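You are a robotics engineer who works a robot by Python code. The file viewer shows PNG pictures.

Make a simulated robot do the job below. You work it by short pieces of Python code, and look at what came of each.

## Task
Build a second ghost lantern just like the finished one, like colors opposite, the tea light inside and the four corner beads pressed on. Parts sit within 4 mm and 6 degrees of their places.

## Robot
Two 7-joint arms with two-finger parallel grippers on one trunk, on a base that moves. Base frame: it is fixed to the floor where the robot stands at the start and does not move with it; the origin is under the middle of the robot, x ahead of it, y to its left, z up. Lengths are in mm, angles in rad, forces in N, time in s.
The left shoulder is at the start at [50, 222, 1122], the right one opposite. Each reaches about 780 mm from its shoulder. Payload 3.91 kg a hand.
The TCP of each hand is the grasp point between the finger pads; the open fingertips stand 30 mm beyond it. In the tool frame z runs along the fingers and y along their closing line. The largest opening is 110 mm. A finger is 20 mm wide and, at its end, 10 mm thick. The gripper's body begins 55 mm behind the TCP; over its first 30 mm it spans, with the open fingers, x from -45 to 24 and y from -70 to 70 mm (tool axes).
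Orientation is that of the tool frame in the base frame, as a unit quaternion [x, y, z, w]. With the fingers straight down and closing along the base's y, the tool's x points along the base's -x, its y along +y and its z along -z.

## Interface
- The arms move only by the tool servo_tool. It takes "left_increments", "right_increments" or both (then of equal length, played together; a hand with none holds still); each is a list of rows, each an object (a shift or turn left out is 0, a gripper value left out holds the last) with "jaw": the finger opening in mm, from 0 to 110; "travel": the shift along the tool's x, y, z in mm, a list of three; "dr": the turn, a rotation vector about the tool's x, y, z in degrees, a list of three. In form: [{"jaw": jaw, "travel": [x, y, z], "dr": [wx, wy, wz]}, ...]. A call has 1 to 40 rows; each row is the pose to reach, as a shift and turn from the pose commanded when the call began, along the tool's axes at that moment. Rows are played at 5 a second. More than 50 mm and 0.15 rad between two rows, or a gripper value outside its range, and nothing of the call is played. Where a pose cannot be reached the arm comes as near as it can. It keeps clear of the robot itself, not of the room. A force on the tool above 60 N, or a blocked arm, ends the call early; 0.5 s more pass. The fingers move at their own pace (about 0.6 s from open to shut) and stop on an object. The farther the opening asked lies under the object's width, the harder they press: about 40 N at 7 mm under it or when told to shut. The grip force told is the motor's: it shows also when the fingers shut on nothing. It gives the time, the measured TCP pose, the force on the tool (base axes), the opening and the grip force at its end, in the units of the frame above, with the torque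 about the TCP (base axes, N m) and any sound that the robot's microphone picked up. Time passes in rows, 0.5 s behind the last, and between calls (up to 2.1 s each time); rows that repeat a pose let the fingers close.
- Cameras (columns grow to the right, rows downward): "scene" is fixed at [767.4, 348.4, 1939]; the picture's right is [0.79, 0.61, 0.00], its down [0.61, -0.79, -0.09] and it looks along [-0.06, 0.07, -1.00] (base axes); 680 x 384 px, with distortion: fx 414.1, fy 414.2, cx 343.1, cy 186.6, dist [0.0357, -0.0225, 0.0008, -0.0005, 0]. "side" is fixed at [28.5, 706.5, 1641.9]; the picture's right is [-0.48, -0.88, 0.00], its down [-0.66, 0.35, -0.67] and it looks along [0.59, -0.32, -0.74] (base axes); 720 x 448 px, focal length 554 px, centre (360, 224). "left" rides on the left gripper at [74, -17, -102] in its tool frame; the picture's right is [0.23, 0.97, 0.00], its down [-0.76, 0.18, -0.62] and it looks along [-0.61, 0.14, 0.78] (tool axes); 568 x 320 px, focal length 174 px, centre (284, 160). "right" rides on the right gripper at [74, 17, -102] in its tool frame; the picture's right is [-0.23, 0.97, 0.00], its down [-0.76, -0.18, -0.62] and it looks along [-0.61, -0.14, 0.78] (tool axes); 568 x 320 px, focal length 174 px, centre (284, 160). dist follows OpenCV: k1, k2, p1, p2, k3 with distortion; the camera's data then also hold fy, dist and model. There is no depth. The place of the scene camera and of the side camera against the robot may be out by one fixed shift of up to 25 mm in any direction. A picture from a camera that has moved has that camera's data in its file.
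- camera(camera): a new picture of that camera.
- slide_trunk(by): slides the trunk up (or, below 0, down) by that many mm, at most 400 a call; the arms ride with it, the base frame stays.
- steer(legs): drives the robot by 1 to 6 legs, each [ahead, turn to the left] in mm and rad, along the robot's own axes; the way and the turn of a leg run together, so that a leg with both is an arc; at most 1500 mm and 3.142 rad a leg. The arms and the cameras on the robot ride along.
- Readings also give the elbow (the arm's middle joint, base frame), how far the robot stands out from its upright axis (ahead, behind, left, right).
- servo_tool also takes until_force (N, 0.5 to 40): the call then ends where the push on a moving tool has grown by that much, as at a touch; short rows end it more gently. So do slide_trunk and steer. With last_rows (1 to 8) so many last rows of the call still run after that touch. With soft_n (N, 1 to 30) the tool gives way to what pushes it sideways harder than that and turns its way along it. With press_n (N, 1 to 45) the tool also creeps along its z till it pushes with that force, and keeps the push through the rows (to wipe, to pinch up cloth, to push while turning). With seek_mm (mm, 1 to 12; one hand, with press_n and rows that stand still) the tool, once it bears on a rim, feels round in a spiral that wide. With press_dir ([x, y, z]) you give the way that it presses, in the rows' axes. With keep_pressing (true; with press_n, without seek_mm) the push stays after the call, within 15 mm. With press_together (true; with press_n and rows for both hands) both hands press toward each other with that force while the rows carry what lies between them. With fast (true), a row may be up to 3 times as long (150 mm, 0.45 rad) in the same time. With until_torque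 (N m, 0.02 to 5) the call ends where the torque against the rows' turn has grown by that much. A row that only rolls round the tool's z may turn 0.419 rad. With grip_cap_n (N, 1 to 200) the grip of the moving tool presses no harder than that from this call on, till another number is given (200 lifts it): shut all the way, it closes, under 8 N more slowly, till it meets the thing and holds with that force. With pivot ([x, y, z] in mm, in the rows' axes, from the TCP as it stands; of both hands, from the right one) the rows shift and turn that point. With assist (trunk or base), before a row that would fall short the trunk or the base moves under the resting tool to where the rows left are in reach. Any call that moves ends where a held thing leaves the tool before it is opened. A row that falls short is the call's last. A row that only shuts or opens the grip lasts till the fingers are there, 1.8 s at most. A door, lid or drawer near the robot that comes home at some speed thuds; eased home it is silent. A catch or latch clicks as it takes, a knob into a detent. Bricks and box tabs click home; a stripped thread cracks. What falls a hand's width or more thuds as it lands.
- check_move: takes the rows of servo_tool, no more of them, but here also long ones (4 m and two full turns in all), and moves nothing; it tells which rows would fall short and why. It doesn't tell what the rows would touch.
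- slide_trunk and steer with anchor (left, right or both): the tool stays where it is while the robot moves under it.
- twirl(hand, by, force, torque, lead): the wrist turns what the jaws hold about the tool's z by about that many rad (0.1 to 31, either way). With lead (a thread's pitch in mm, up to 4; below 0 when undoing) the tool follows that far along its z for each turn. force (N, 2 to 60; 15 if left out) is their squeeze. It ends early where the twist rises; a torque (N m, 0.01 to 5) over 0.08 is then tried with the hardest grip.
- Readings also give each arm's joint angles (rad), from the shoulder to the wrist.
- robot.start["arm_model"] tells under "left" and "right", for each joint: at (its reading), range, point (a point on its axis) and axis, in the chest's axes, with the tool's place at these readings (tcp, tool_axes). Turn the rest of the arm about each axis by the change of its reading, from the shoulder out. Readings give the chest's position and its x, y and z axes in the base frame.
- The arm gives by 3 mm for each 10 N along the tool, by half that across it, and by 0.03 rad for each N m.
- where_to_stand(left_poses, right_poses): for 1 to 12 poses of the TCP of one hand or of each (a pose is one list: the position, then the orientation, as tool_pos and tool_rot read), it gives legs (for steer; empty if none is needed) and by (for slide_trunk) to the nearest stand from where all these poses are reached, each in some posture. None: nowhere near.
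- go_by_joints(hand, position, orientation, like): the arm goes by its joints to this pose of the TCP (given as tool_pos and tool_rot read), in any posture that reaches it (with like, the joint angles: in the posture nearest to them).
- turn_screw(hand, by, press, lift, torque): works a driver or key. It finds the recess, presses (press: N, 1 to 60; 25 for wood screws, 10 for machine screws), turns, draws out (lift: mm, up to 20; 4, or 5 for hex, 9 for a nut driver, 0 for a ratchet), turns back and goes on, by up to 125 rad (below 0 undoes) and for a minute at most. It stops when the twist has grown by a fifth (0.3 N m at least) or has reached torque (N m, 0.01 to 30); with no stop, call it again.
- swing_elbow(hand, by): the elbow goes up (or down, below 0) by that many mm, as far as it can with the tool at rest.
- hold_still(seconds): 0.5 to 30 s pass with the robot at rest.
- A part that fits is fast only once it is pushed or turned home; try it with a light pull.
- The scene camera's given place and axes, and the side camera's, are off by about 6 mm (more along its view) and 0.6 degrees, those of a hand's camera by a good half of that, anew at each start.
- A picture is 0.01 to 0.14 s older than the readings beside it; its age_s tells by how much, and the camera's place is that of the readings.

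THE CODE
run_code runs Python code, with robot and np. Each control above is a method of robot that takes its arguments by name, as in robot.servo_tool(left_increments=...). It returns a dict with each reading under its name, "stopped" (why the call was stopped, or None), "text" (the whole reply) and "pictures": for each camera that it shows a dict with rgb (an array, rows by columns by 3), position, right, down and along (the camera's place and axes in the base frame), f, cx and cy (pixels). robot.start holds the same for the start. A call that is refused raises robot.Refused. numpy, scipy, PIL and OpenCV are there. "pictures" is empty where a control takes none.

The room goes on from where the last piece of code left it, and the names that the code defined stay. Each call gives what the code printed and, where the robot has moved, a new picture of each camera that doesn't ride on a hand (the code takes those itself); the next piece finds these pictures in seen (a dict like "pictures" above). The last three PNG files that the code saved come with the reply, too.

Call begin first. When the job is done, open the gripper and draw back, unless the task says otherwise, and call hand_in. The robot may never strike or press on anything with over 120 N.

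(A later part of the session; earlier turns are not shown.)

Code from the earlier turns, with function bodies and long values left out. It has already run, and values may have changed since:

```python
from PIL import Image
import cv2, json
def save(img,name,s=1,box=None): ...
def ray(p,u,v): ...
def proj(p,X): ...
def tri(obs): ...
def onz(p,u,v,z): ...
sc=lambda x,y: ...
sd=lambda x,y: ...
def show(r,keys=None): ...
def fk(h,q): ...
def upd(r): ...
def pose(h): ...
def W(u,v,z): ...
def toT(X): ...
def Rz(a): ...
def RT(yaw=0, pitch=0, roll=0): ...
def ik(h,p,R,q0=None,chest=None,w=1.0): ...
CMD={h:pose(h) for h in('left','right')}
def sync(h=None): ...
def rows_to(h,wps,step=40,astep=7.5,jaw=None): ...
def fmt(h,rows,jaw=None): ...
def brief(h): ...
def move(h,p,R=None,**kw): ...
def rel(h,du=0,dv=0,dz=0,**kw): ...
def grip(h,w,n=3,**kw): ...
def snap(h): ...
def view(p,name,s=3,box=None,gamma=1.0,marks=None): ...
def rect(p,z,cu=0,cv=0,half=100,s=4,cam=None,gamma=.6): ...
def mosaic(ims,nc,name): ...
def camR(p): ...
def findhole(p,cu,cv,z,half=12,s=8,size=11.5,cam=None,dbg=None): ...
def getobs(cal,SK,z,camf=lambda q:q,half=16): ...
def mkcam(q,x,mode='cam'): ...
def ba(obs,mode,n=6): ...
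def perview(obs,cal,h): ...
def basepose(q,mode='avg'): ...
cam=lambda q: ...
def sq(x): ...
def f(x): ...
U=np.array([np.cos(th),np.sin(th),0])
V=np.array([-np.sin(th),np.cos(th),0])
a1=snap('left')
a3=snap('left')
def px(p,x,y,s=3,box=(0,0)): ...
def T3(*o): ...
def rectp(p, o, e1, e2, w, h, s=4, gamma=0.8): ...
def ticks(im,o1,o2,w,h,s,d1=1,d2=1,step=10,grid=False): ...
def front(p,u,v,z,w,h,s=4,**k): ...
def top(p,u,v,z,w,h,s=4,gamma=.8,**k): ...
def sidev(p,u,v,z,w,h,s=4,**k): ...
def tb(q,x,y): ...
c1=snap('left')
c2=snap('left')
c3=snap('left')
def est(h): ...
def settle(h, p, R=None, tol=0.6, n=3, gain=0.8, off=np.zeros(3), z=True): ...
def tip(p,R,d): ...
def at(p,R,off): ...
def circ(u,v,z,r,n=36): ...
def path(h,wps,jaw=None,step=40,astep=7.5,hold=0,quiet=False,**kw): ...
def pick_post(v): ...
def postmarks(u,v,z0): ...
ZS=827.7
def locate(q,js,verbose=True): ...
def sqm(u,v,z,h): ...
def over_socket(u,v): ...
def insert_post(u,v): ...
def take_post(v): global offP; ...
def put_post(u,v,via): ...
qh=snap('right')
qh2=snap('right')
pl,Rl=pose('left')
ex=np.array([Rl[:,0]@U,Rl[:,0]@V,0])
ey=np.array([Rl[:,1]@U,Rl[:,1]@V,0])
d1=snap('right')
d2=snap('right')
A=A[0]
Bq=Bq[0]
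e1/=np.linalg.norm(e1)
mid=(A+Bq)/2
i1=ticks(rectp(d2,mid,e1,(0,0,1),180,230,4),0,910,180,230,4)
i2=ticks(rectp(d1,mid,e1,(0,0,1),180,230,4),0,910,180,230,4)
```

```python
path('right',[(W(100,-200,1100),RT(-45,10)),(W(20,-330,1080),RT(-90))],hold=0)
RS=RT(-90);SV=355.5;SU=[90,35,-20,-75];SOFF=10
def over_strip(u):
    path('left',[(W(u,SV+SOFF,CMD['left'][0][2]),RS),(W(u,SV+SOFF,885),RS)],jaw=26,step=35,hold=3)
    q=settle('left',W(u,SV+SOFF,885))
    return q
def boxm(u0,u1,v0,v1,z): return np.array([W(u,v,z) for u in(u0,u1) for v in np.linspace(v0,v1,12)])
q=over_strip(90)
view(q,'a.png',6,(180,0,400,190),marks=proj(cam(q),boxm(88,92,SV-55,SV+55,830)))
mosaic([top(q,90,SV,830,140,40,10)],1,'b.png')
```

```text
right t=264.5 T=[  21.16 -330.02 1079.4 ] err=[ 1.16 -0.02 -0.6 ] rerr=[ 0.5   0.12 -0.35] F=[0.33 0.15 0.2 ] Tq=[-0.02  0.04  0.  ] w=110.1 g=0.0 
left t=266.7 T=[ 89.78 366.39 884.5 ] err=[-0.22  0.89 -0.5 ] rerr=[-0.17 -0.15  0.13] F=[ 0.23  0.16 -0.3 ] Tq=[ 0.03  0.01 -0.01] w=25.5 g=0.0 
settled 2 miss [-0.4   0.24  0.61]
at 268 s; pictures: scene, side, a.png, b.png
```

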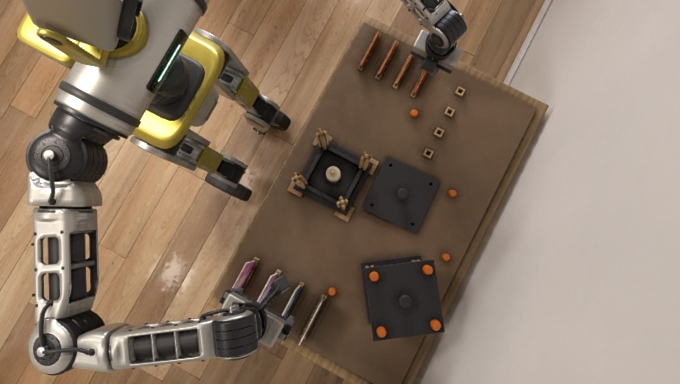

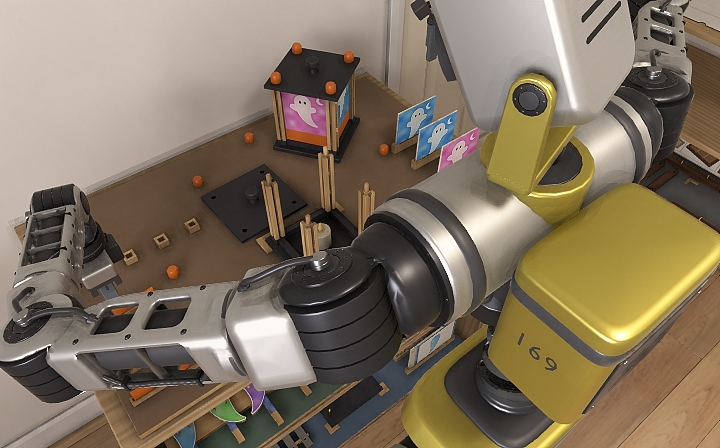

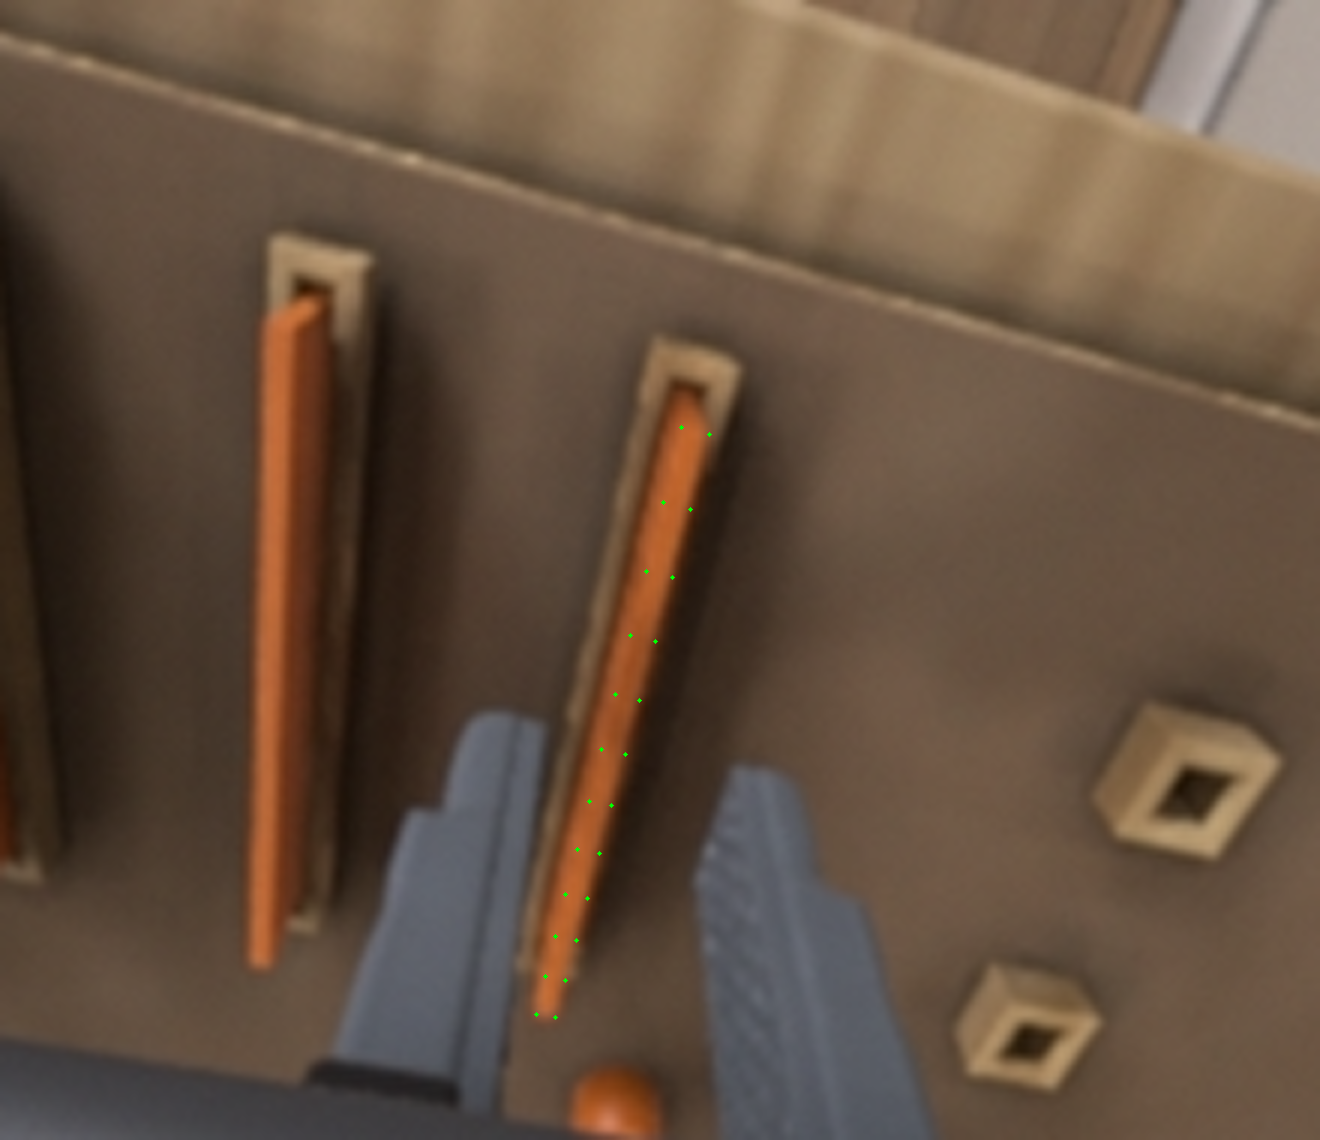

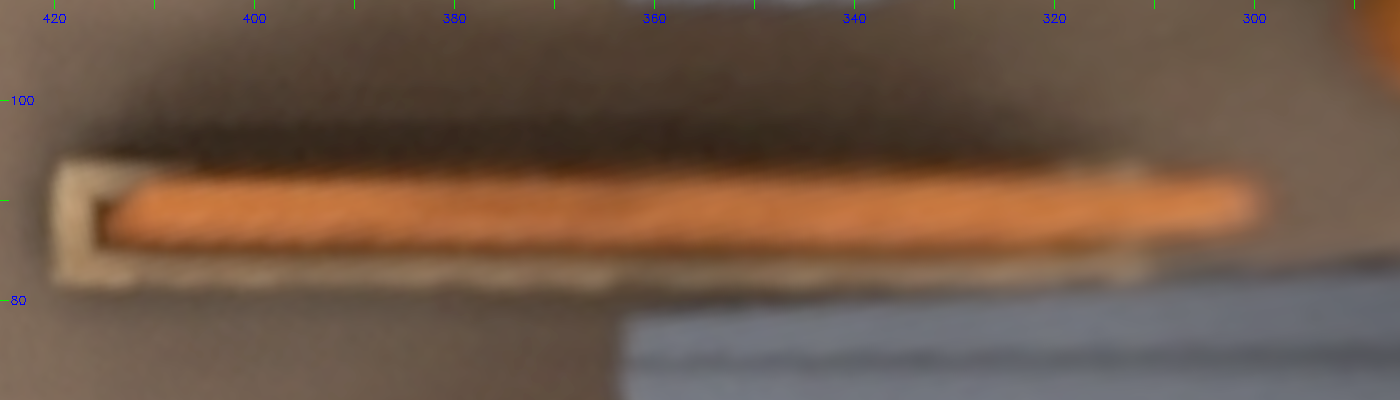

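```python
def take_strip(u):
    global offS
    r=move('left',W(u,SV+SOFF,848),RS,step=5,until_force=4);assert not r['stopped']
    settle('left',W(u,SV+SOFF,848))
    grip('left',0,n=5,grip_cap_n=40)
    e,Re,qg=est('left');offS=Re.T@(W(u,SV,801)-e);print(offS);offS[1]=0
    rel('left',dz=10,step=2.5,quiet=True);rel('left',dz=50,step=12,hold=2)
    return qg,snap('left')
def toolmarks(q,pts):
    p_,R_=basepose(q);return proj(cam(q),np.array([p_+R_@np.array(x,float) for x in pts]))
def platem(off,H,L=110): return [off+np.array([a*L/2,b*2,-c]) for a in(1,-1) for b in(1,-1) for c in(0,H)]
qg,q=take_strip(90)
mosaic([view(x,None,7,(230,40,340,190),marks=toolmarks(x,platem(offS,29.5))) for x in(qg,q)],2,'a.png')
```

```text
left t=269.8 T=[ 88.7  365.36 846.1 ] err=[-1.3  -0.14 -1.9 ] rerr=[-0.17 -0.15  0.13] F=[0.36 0.35 0.7 ] Tq=[-0.01  0.03  0.  ] w=25.5 g=0.0 
settled 2 miss [-0.45  1.46 -0.57]
left t=272.8 T=[ 90.55 364.95 848.  ] err=[-0.26 -0.32 -1.34] rerr=[-0.09 -0.07  0.13] F=[ 0.08 -0.11  0.4 ] Tq=[0.01 0.01 0.03] w=2.2 g=39.7 
[-8.99 -0.28 47.51]
left t=275.4 T=[ 89.7  364.68 908.3 ] err=[-1.12 -0.58 -1.04] rerr=[-0.17 -0.15  0.2 ] F=[-0.77  0.23  0.3 ] Tq=[-0.03  0.    0.  ] w=2.2 g=39.8
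at 275 s; pictures: scene, side, a.png
```

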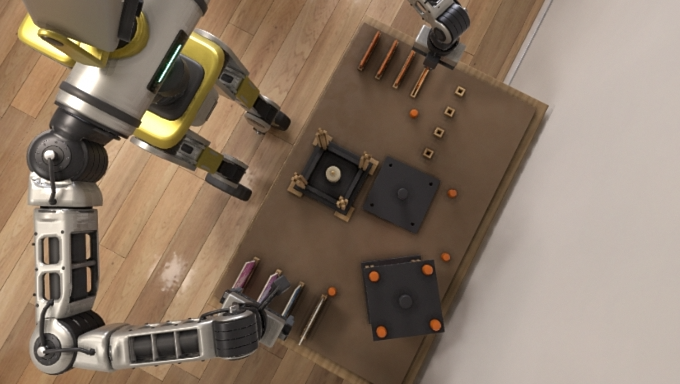

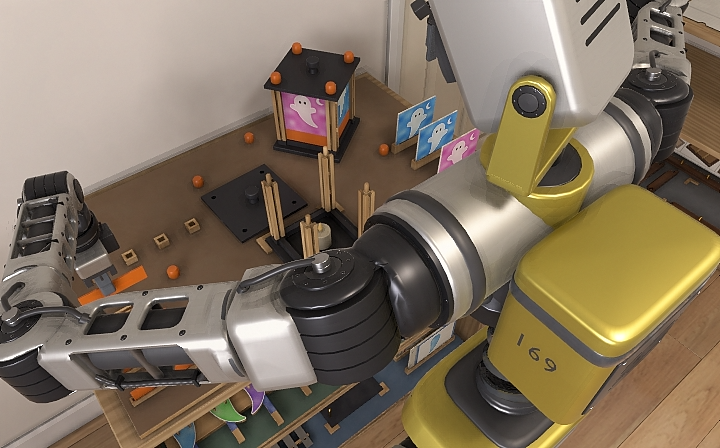

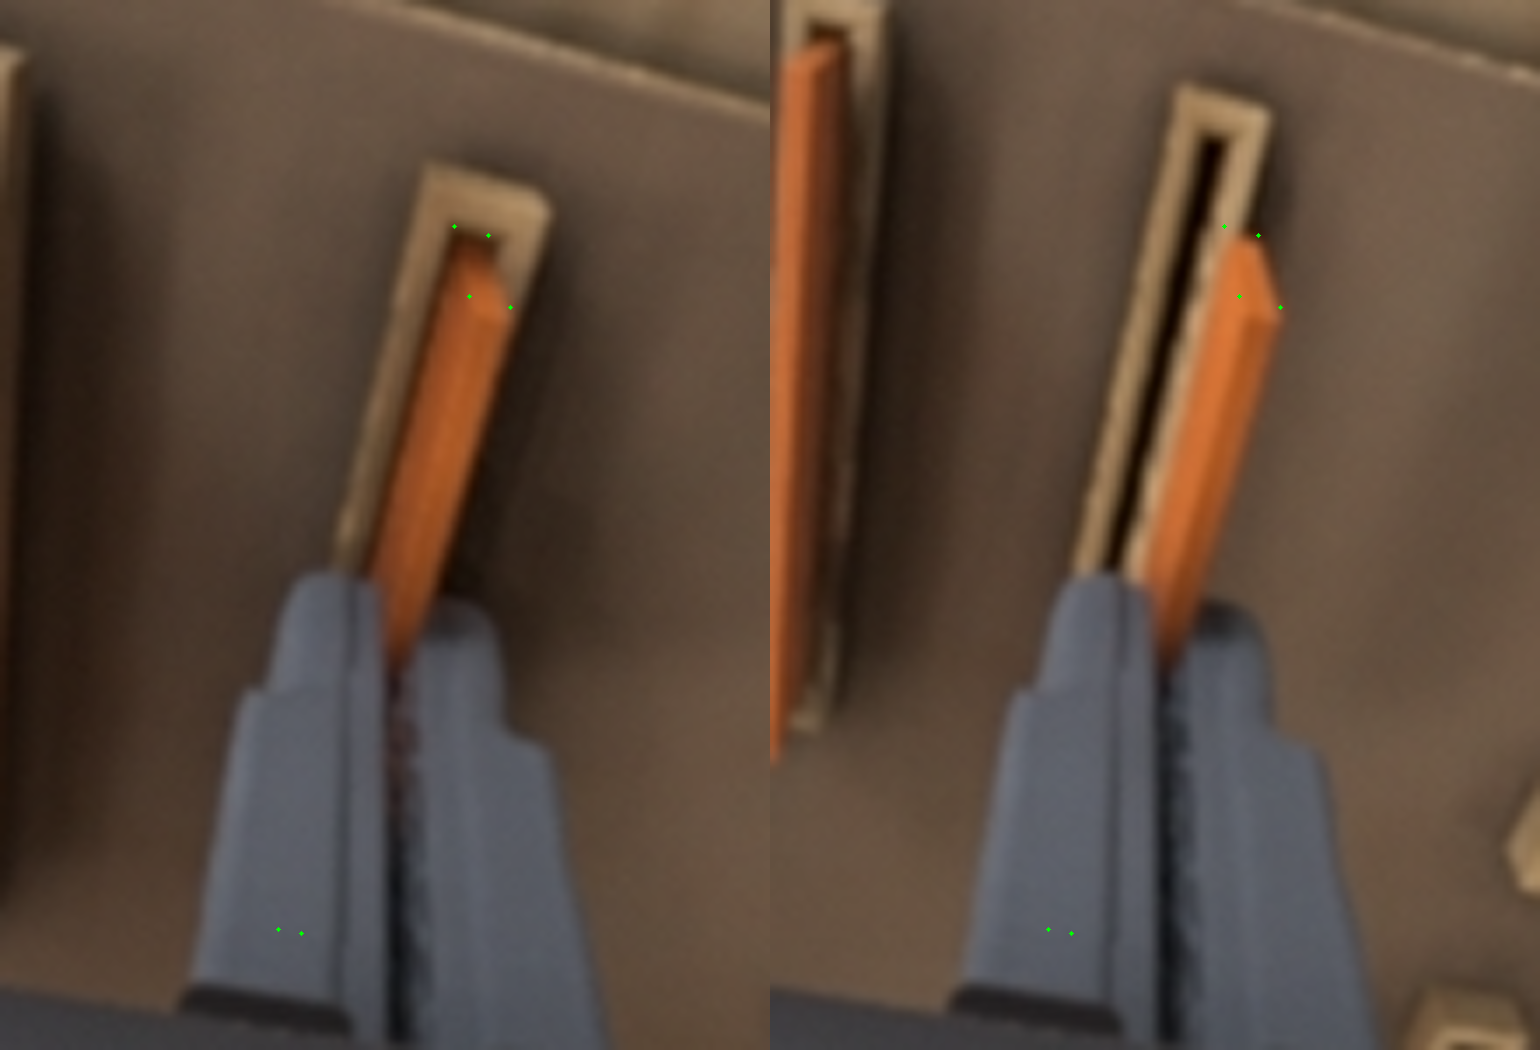

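```python
path('left',[(W(90,340,1080),RS),(W(70,60,1100),RT(-45))],hold=2)
path('right',[(W(-40,-250,1160),RT(-20,10)),(W(-60,-150,1180),RT(20,20)),(W(5,-25,1130),RT(45,50))],hold=3)
qh=snap('right');view(qh,'a.png',3)
pl,Rl,_=est('left');ex=np.array([Rl[:,0]@U,Rl[:,0]@V,Rl[2,0]]);ez=np.array([Rl[:,2]@U,Rl[:,2]@V,Rl[2,2]])
Image.fromarray(ticks(rectp(qh,toT(pl)+25*ez-10*ex,ex,-ez,140,70,10),-10,-25,140,70,10)).save('b.png')
```

```text
left t=278.8 T=[  67.65   60.72 1095.9 ] err=[-2.35  0.72 -4.1 ] rerr=[-0.16 -0.31 -0.  ] F=[-0.07 -0.39  0.4 ] Tq=[-0.02  0.02  0.02] w=2.2 g=40.3 
right t=283.8 T=[   6.04  -24.69 1130.7 ] err=[1.04 0.31 0.7 ] rerr=[ 0.03 -0.12 -0.02] F=[-0.15  0.33  0.9 ] Tq=[0.01 0.02 0.01] w=110.1 g=0.1
at 284 s; pictures: scene, side, a.png, b.png
```

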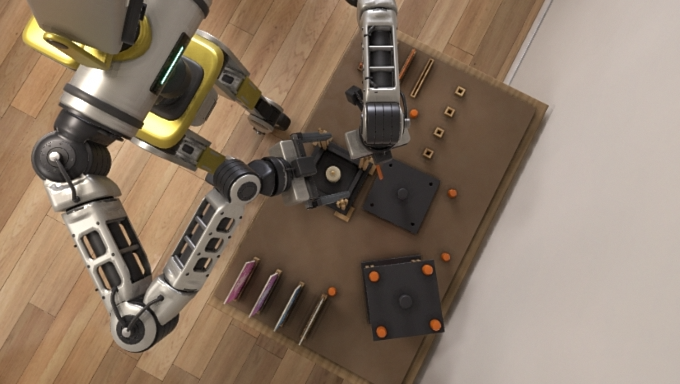

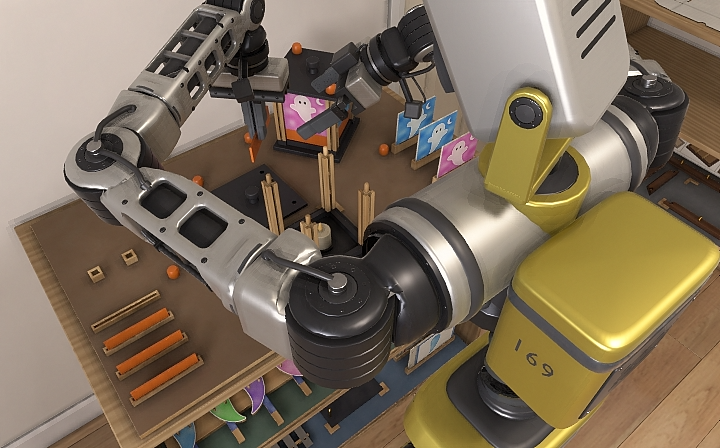

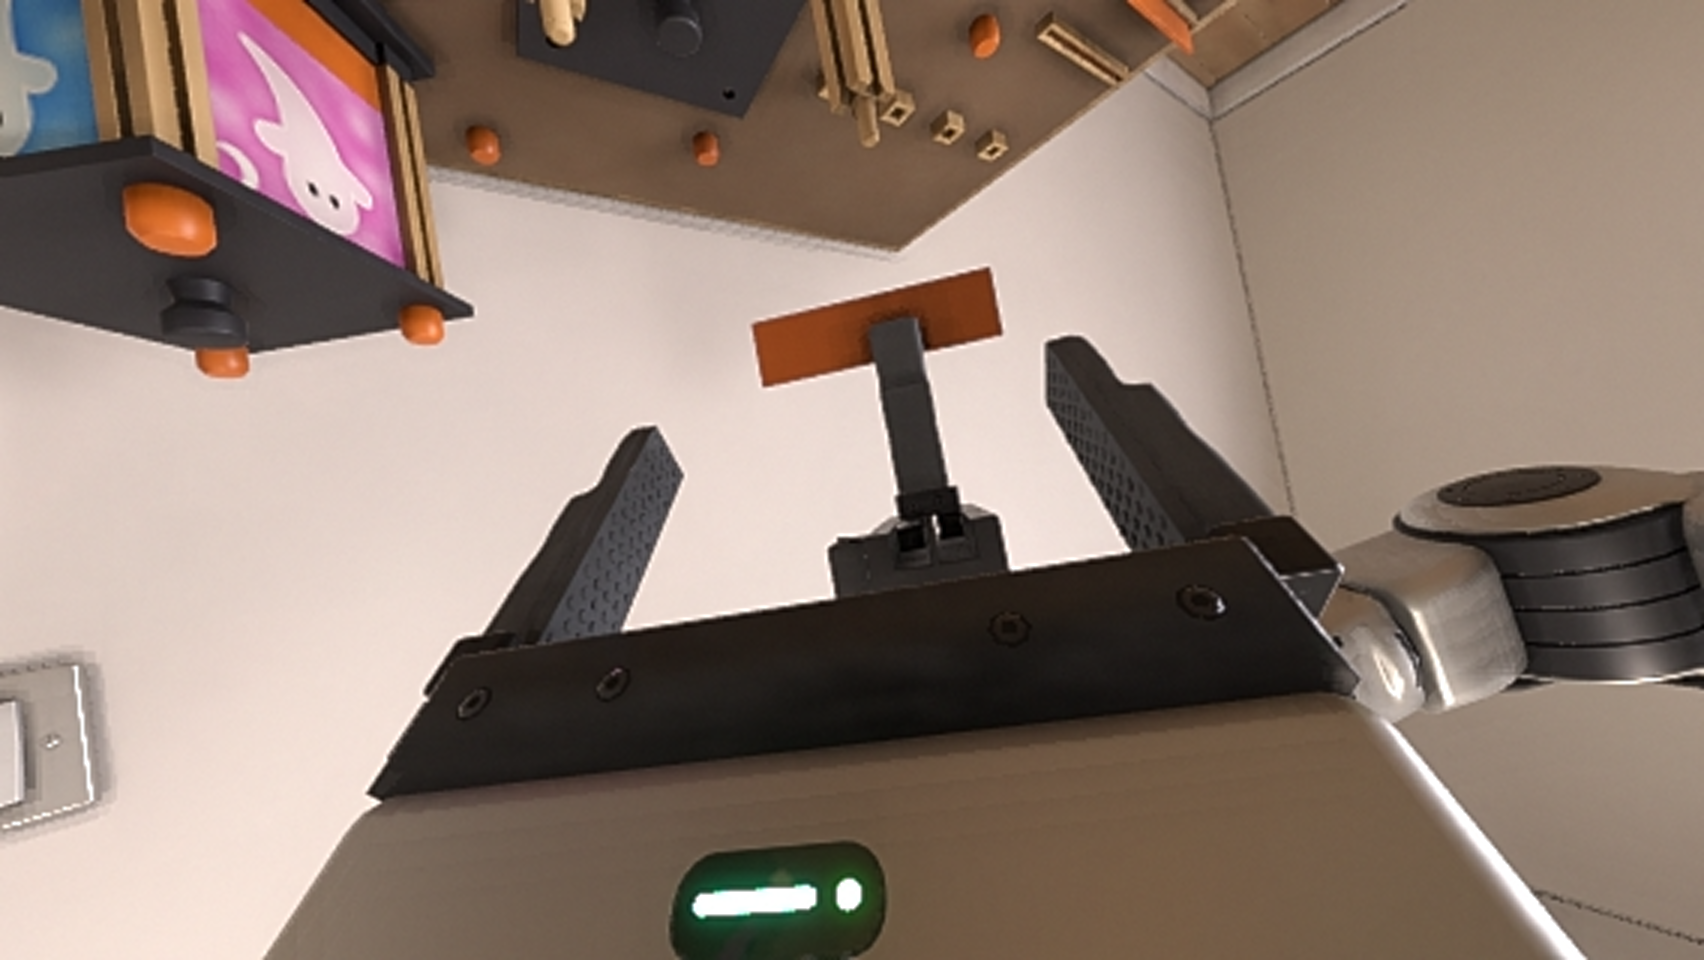

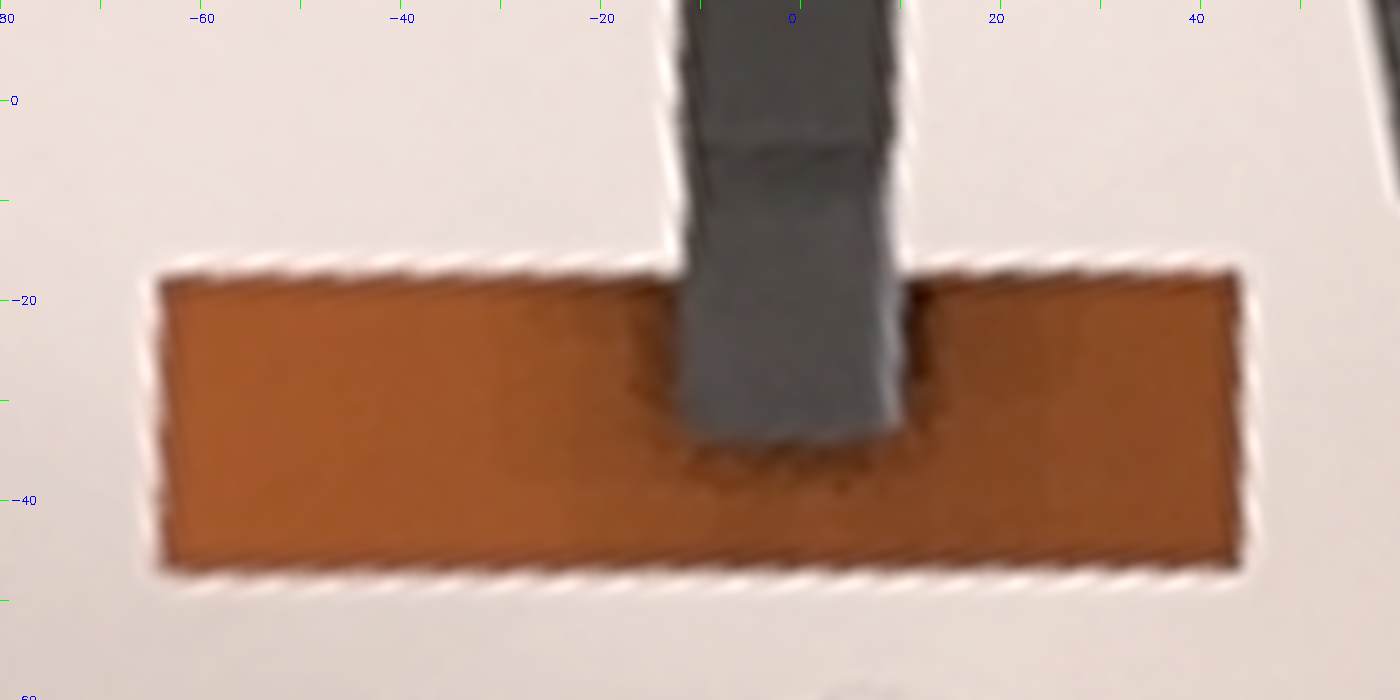

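```python
path('right',[(W(-60,-150,1180),RT(20,20)),(W(-40,-250,1160),RT(-20,10)),(W(20,-350,1080),RT(-90))],hold=0,quiet=True)
offS=np.array([-9,0,47.3]);ZT=ZS+140.5
def ptop(u,v,z=ZT): return np.array([W(u+a,v+b,z) for a in(-10,-3.7,3.7,10) for b in(-10,-3.7,3.7,10) if max(abs(a),abs(b))==10])
def over_wall(h,u,v,R,off,z=995):
    path(h,[(at(W(u,v,z+25),R,off),R),(at(W(u,v,z),R,off),R)],step=30,hold=3)
    return settle(h,W(u,v,z),off=off)
q=over_wall('left',60,0,RS,offS)
mosaic([top(q,60,60,ZT,50,50,12),top(q,60,-60,ZT,50,50,12)],2,'b.png')
view(q,'a.png',7,(220,20,360,190),marks=np.vstack([toolmarks(q,platem(offS,30,108.5)),proj(cam(q),ptop(60,60)),proj(cam(q),ptop(60,-60))]));
```

```text
left t=290.8 T=[  59.13    9.02 1040.6 ] err=[-0.87  0.02 -1.7 ] rerr=[-0.15  0.17  0.13] F=[-0.54  0.39  0.  ] Tq=[ 0.03 -0.01  0.01] w=2.2 g=39.7 
settled 2 miss [-0.47  0.25 -0.57]
at 293 s; pictures: scene, side, b.png, a.png
```

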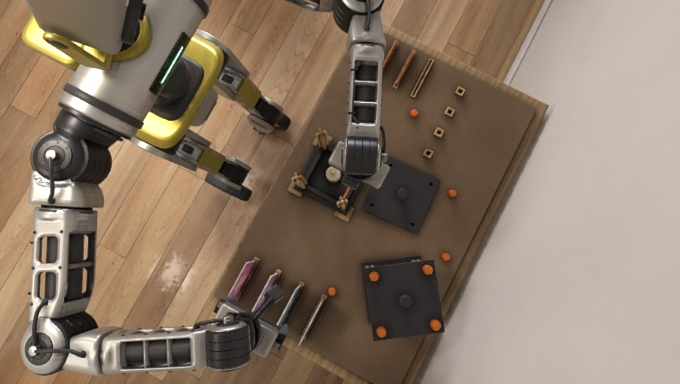

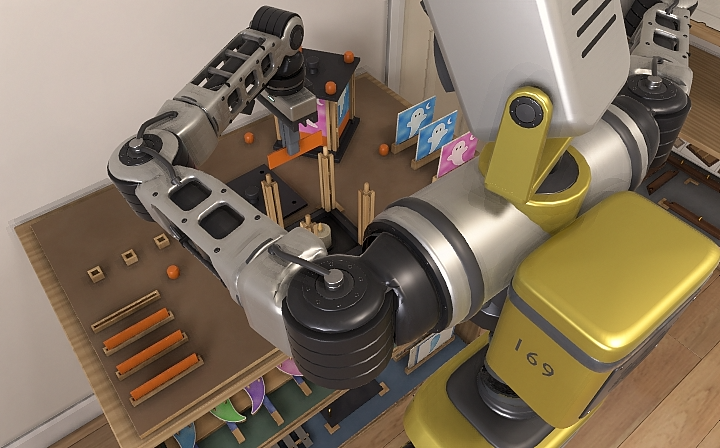

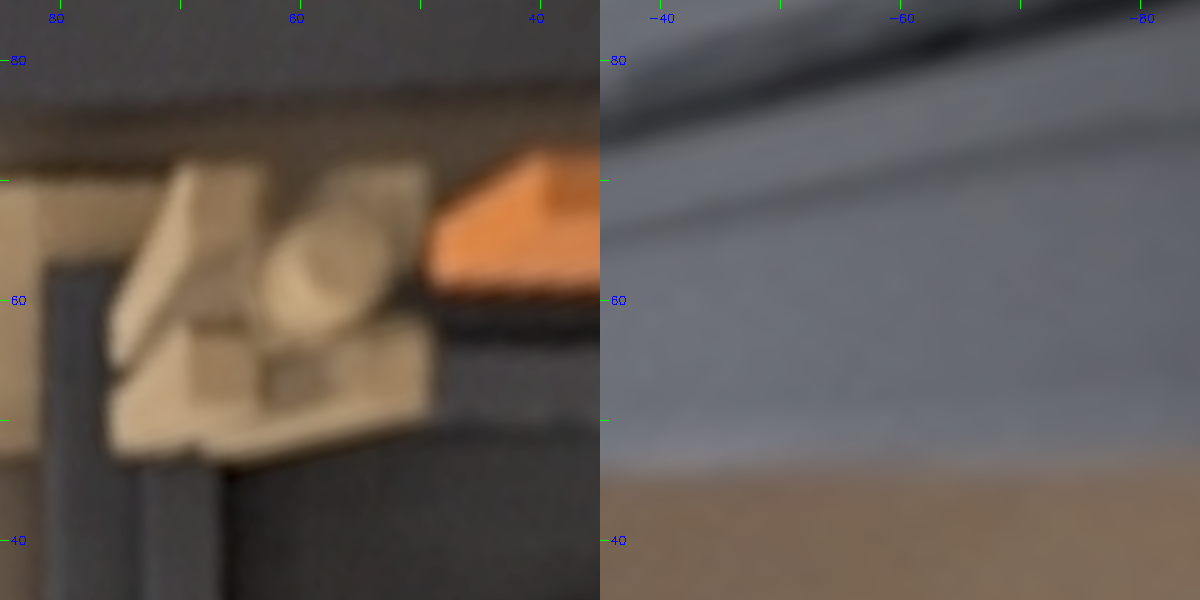

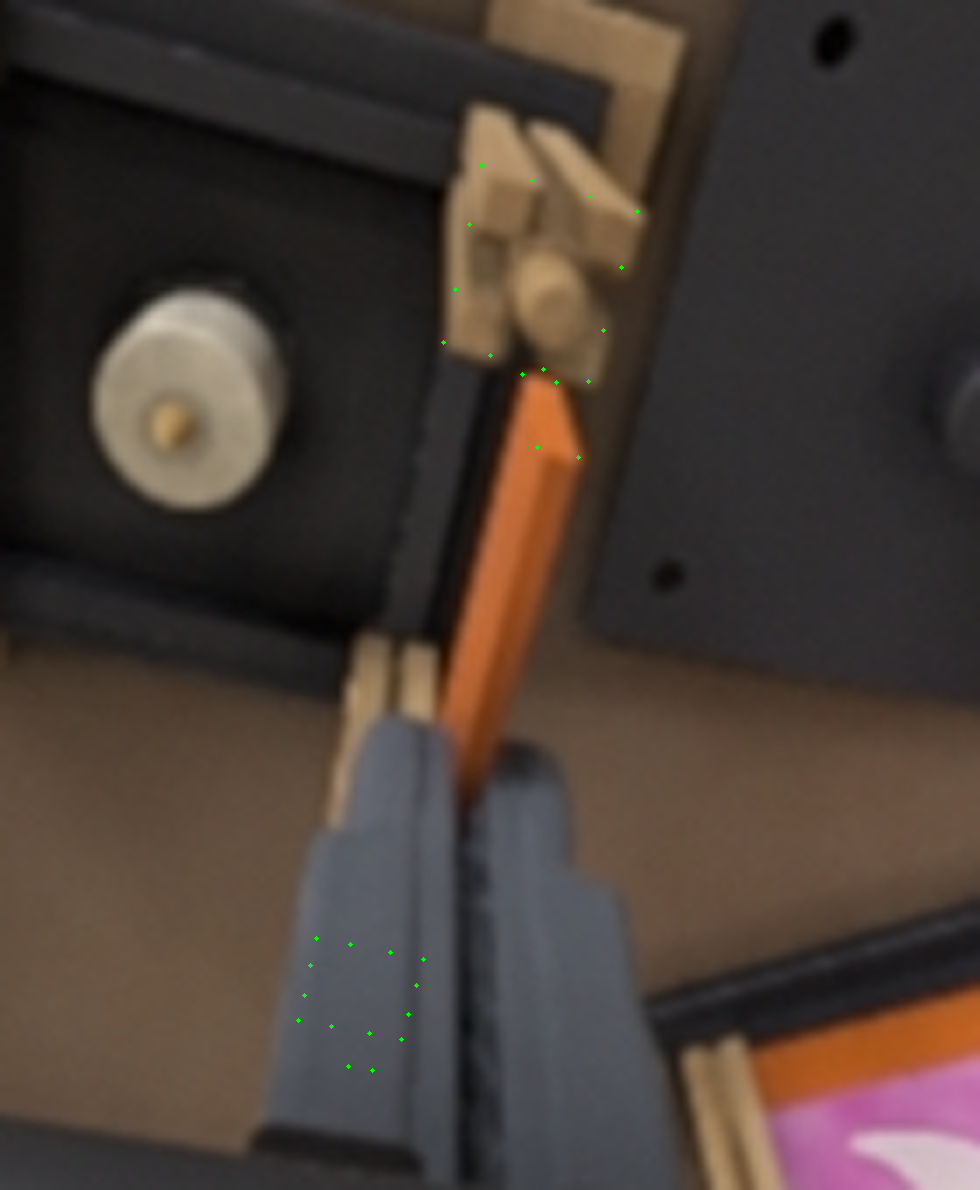

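```python
from scipy import ndimage as ndi
def find_ptop(q,u,v,z=None,rng=4,s=10):
    z=z or ZT
    a=rectp(q,(u,v,z),(0,-1,0),(1,0,0),40,40,s,gamma=1).astype(float)
    gx=np.sqrt((ndi.gaussian_filter(a,(4,4,0),order=(0,1,0))**2).sum(2));gy=np.sqrt((ndi.gaussian_filter(a,(4,4,0),order=(1,0,0))**2).sum(2))
    gx=np.sqrt(gx);gy=np.sqrt(gy)
    al=np.r_[np.arange(-9.3,-4,.5),np.arange(4.3,9.5,.5)]
    sh=np.arange(-rng,rng+.01,.1);sc_=np.zeros((len(sh),len(sh)))
    for i,dy in enumerate(sh):
        for j,dx in enumerate(sh):
            t=0
            for e,w in((-10,1),(10,1),(-3.7,.4),(3.7,.4)):
                t+=w*gx[((20+dy+al)*s).astype(int),int((20+dx+e)*s)].sum()+w*gy[int((20+dy+e)*s),((20+dx+al)*s).astype(int)].sum()
            sc_[i,j]=t
    i,j=np.unravel_index(sc_.argmax(),sc_.shape)
    pu,pv=u-sh[i],v-sh[j]
    im=top(q,u,v,z,40,40,s)
    cv2.rectangle(im,(int((10+sh[j])*s),int((10+sh[i])*s)),(int((30+sh[j])*s),int((30+sh[i])*s)),(0,255,0),1)
    return np.array([pu,pv]),im
def rel_err(q,post,wall,off):
    pp,im=find_ptop(q,*post)
    p_,R_=basepose(q);c=toT(p_+R_@off)
    d=np.array(wall)+(pp-np.array(post))-c[:2]
    print('post seen',pp,'plate',c,'needs',d);return d,im
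def align(h,post,wall,off,n=3,tol=.45):
    ims=[]
    for i in range(n+1):
        q=snap(h);d,im=rel_err(q,post,wall,off);ims.append(im)
        if np.abs(d).max()<tol or i==n:break
        assert np.abs(d).max()<3.5
        rel(h,du=.8*d[0],dv=.8*d[1],hold=2,quiet=True)
    return q,ims
q,ims=align('left',(60,60),(60,0),offS,n=2)
rel('left',dz=-21,step=3,until_force=2.5)
q,ims2=align('left',(60,60),(60,0),offS)
mosaic(ims+ims2,4,'a.png')
view(q,'b.png',10,(260,30,340,110));
```

```text
post seen [60.8 59.4] plate [ 60.52  -0.17 995.68] needs [ 0.28 -0.43]
left t=294.5 T=[  61.73    8.18 1020.4 ] err=[ 0.99 -0.98 -2.03] rerr=[0.01 0.16 0.29] F=[ 1.32 -0.62 -0.6 ] Tq=[0.02 0.01 0.02] w=2.2 g=39.8 
post seen [60.4 58.6] plate [ 61.16  -0.55 973.31] needs [-0.76 -0.85]
post seen [60.5 59.2] plate [ 60.42  -0.93 974.25] needs [0.08 0.13]
at 295 s; pictures: scene, side, a.png, b.png
```

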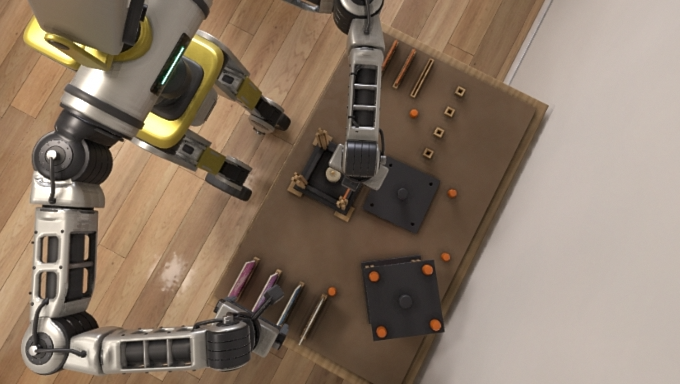

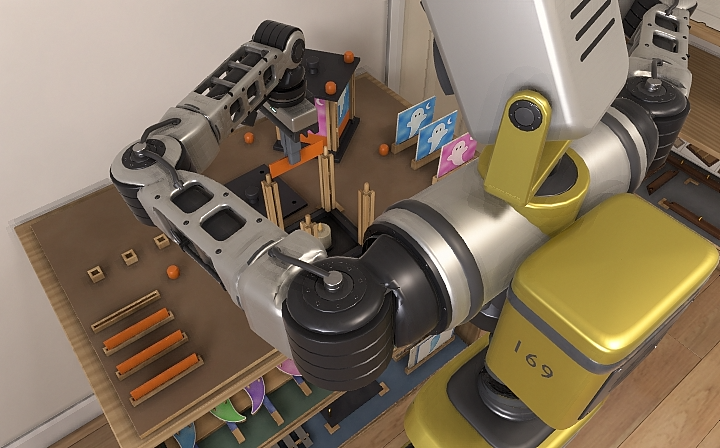

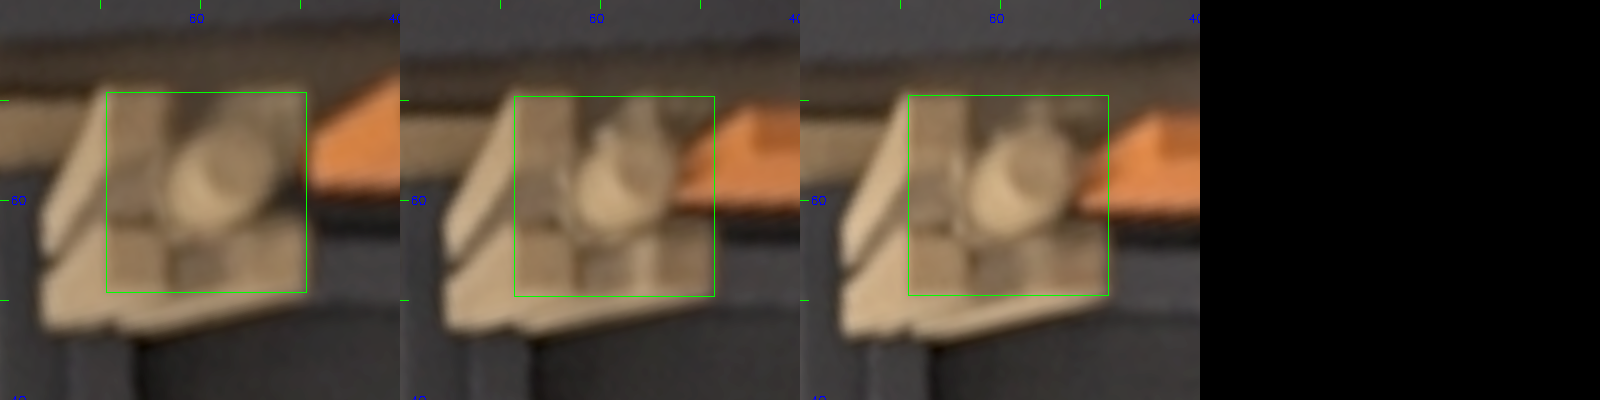

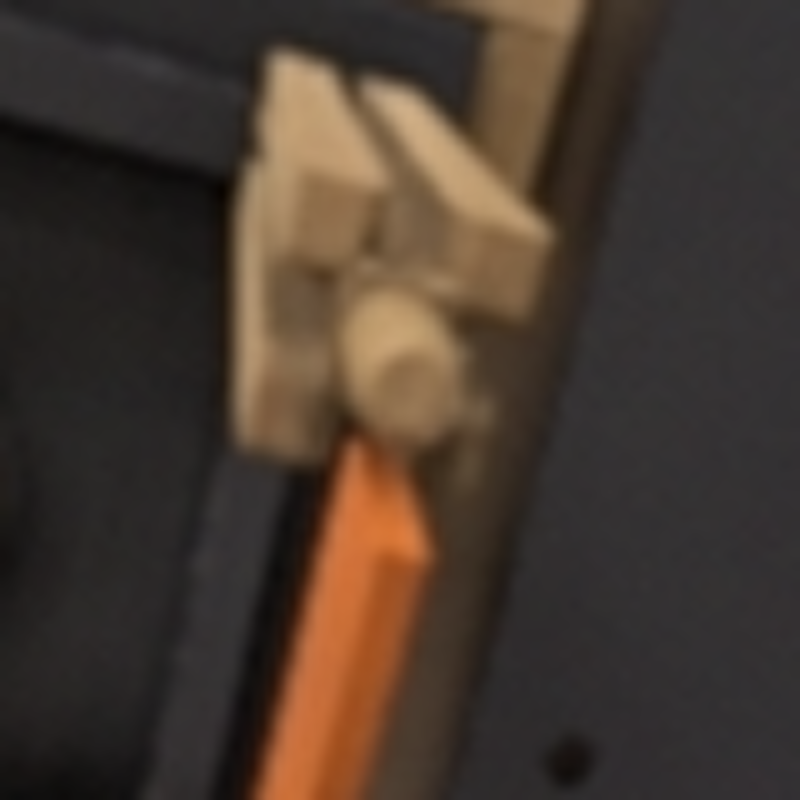

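```python
def bottom(h,off):
    e,Re,q=est(h);b=toT(e+Re@off);print('bottom',b);return b,q
r=rel('left',dz=-24,step=1.5,until_force=3)
b,q=bottom('left',offS)
view(q,'a.png',6,(200,0,380,150));
```

```text
left t=298.9 T=[ 60.45   7.79 996.8 ] err=[ 0.31 -0.69 -1.63] rerr=[0.01 0.16 0.29] F=[ 0.07 -0.82  0.1 ] Tq=[0.06 0.   0.03] w=2.2 g=40.0 
bottom [ 60.07  -2.1  949.72]
at 299 s; pictures: scene, side, a.png
```

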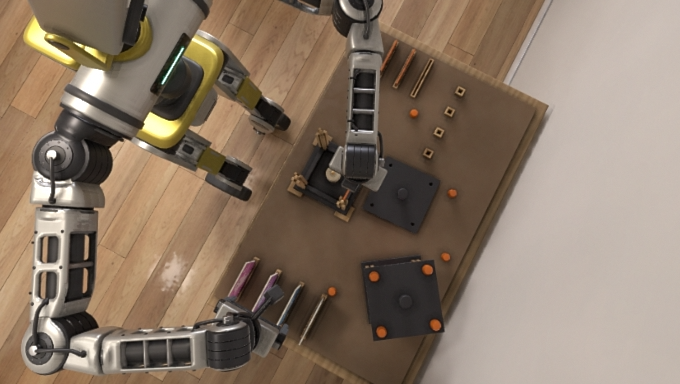

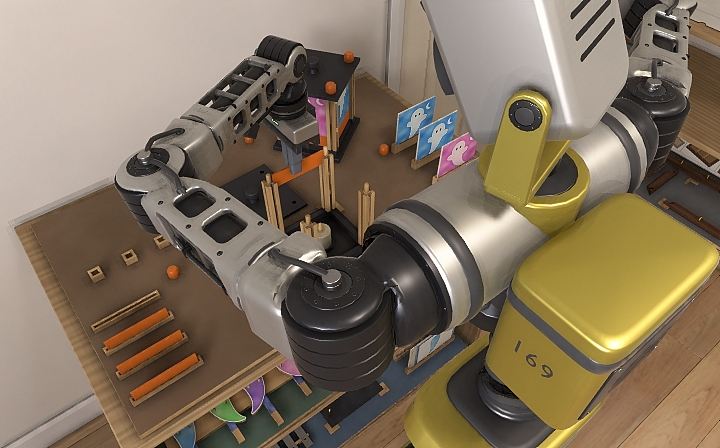

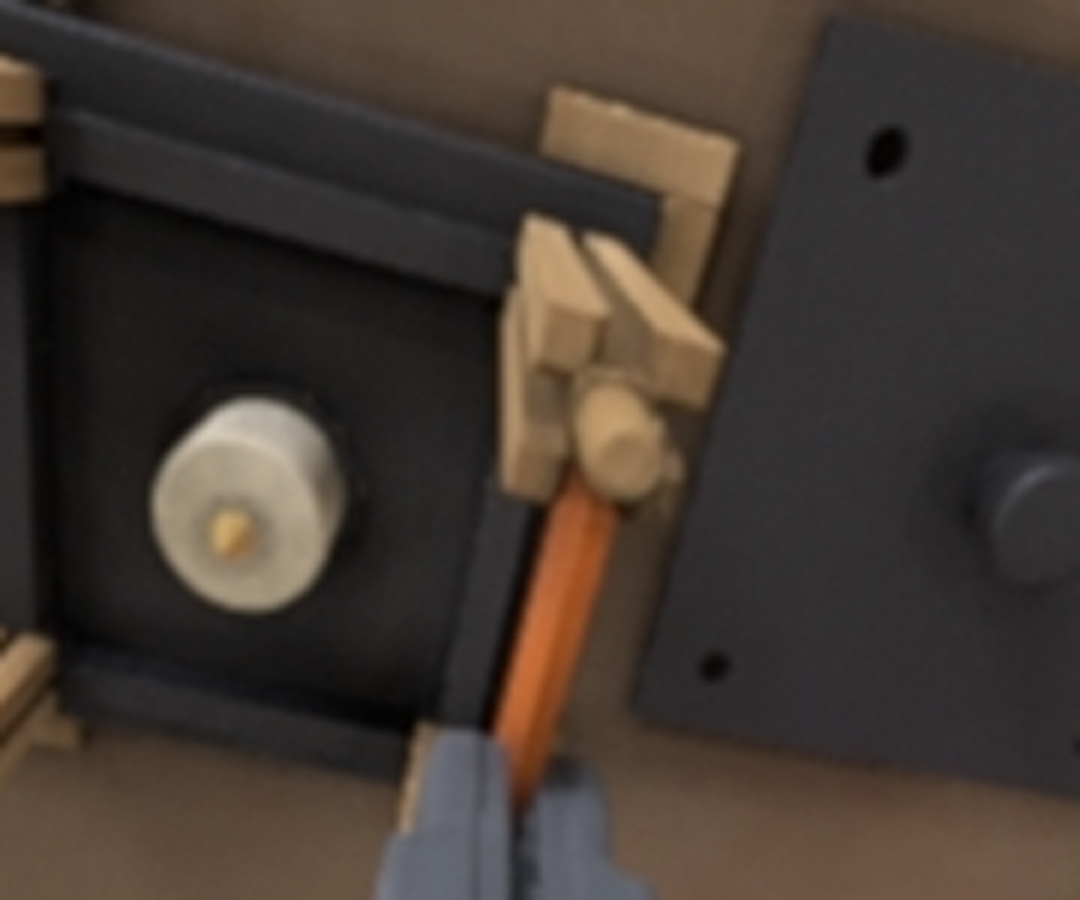

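```python
r=rel('left',dv=.8,dz=-50,step=3,until_force=4)
b,q=bottom('left',offS)
if not r['stopped']:
    r=rel('left',dz=-45,step=3,until_force=4)
    b,q=bottom('left',offS)
view(q,'a.png',3);
```

```text
left t=302.7 T=[ 61.05   9.01 948.2 ] err=[ 0.92 -0.27 -0.23] rerr=[-0.15  0.17  0.29] F=[-0.26  0.25 -0.7 ] Tq=[-0.01 -0.01  0.02] w=2.2 g=40.1 
bottom [ 60.13   0.05 900.11]
left t=306.1 T=[ 60.74   8.35 901.3 ] err=[ 0.6  -0.93 -2.13] rerr=[-0.15  0.17  0.29] F=[ 0.25  0.87 -0.9 ] Tq=[ 0.    0.02 -0.02] w=2.2 g=40.3 
bottom [ 60.41  -0.8  854.8 ]
at 306 s; pictures: scene, side, a.png
```

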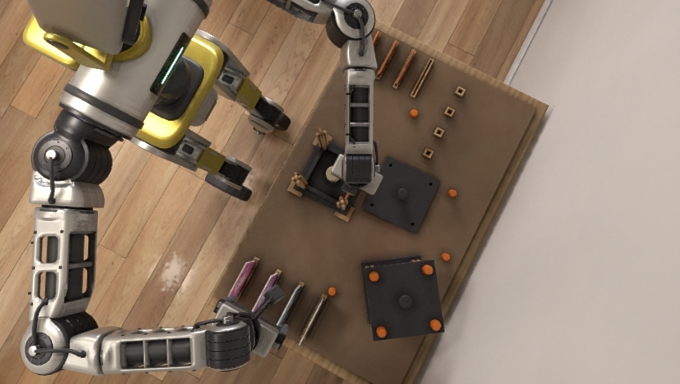

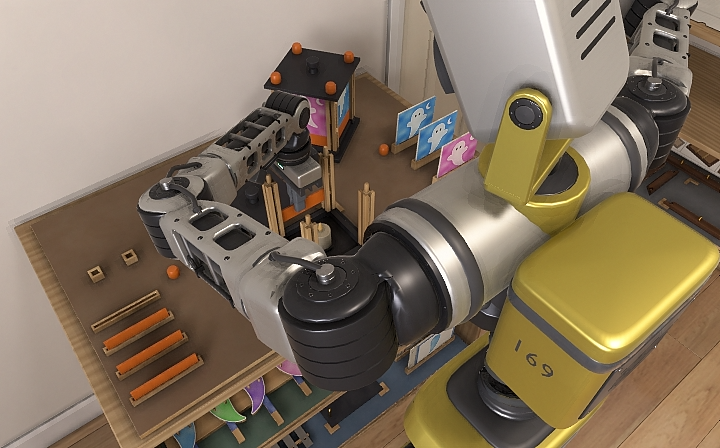

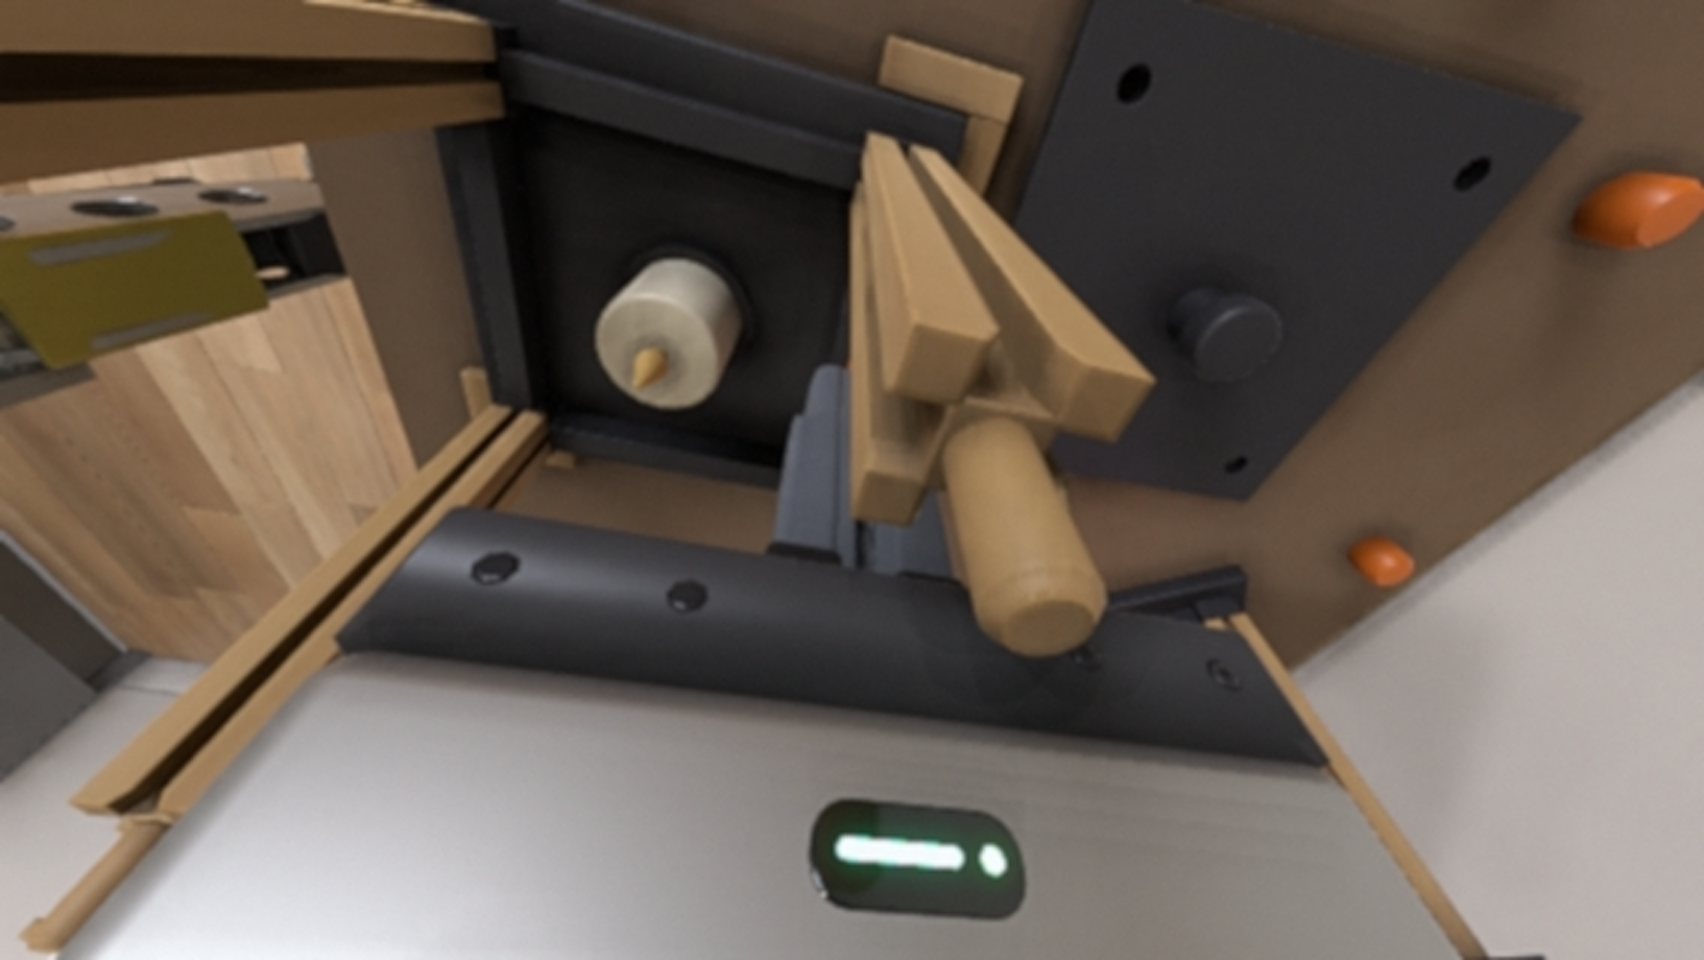

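```python
r=rel('left',dz=-34,step=1.5,until_force=3)
b,q=bottom('left',offS)
view(q,'a.png',2);
```

```text
left t=310.9 T=[ 60.29   9.33 874.6 ] err=[0.16 0.05 0.  ] rerr=[-0.15  0.17  0.29] F=[-0.69  0.72  0.  ] Tq=[-0.01 -0.01  0.02] w=2.2 g=39.7 stopped in row 22 (left hand): the force on the tool changed by as much as was asked; the commanded pose now lies on the row's line, as far along as the tool got
bottom [ 59.72  -0.47 826.43]
at 311 s; pictures: scene, side, a.png
```

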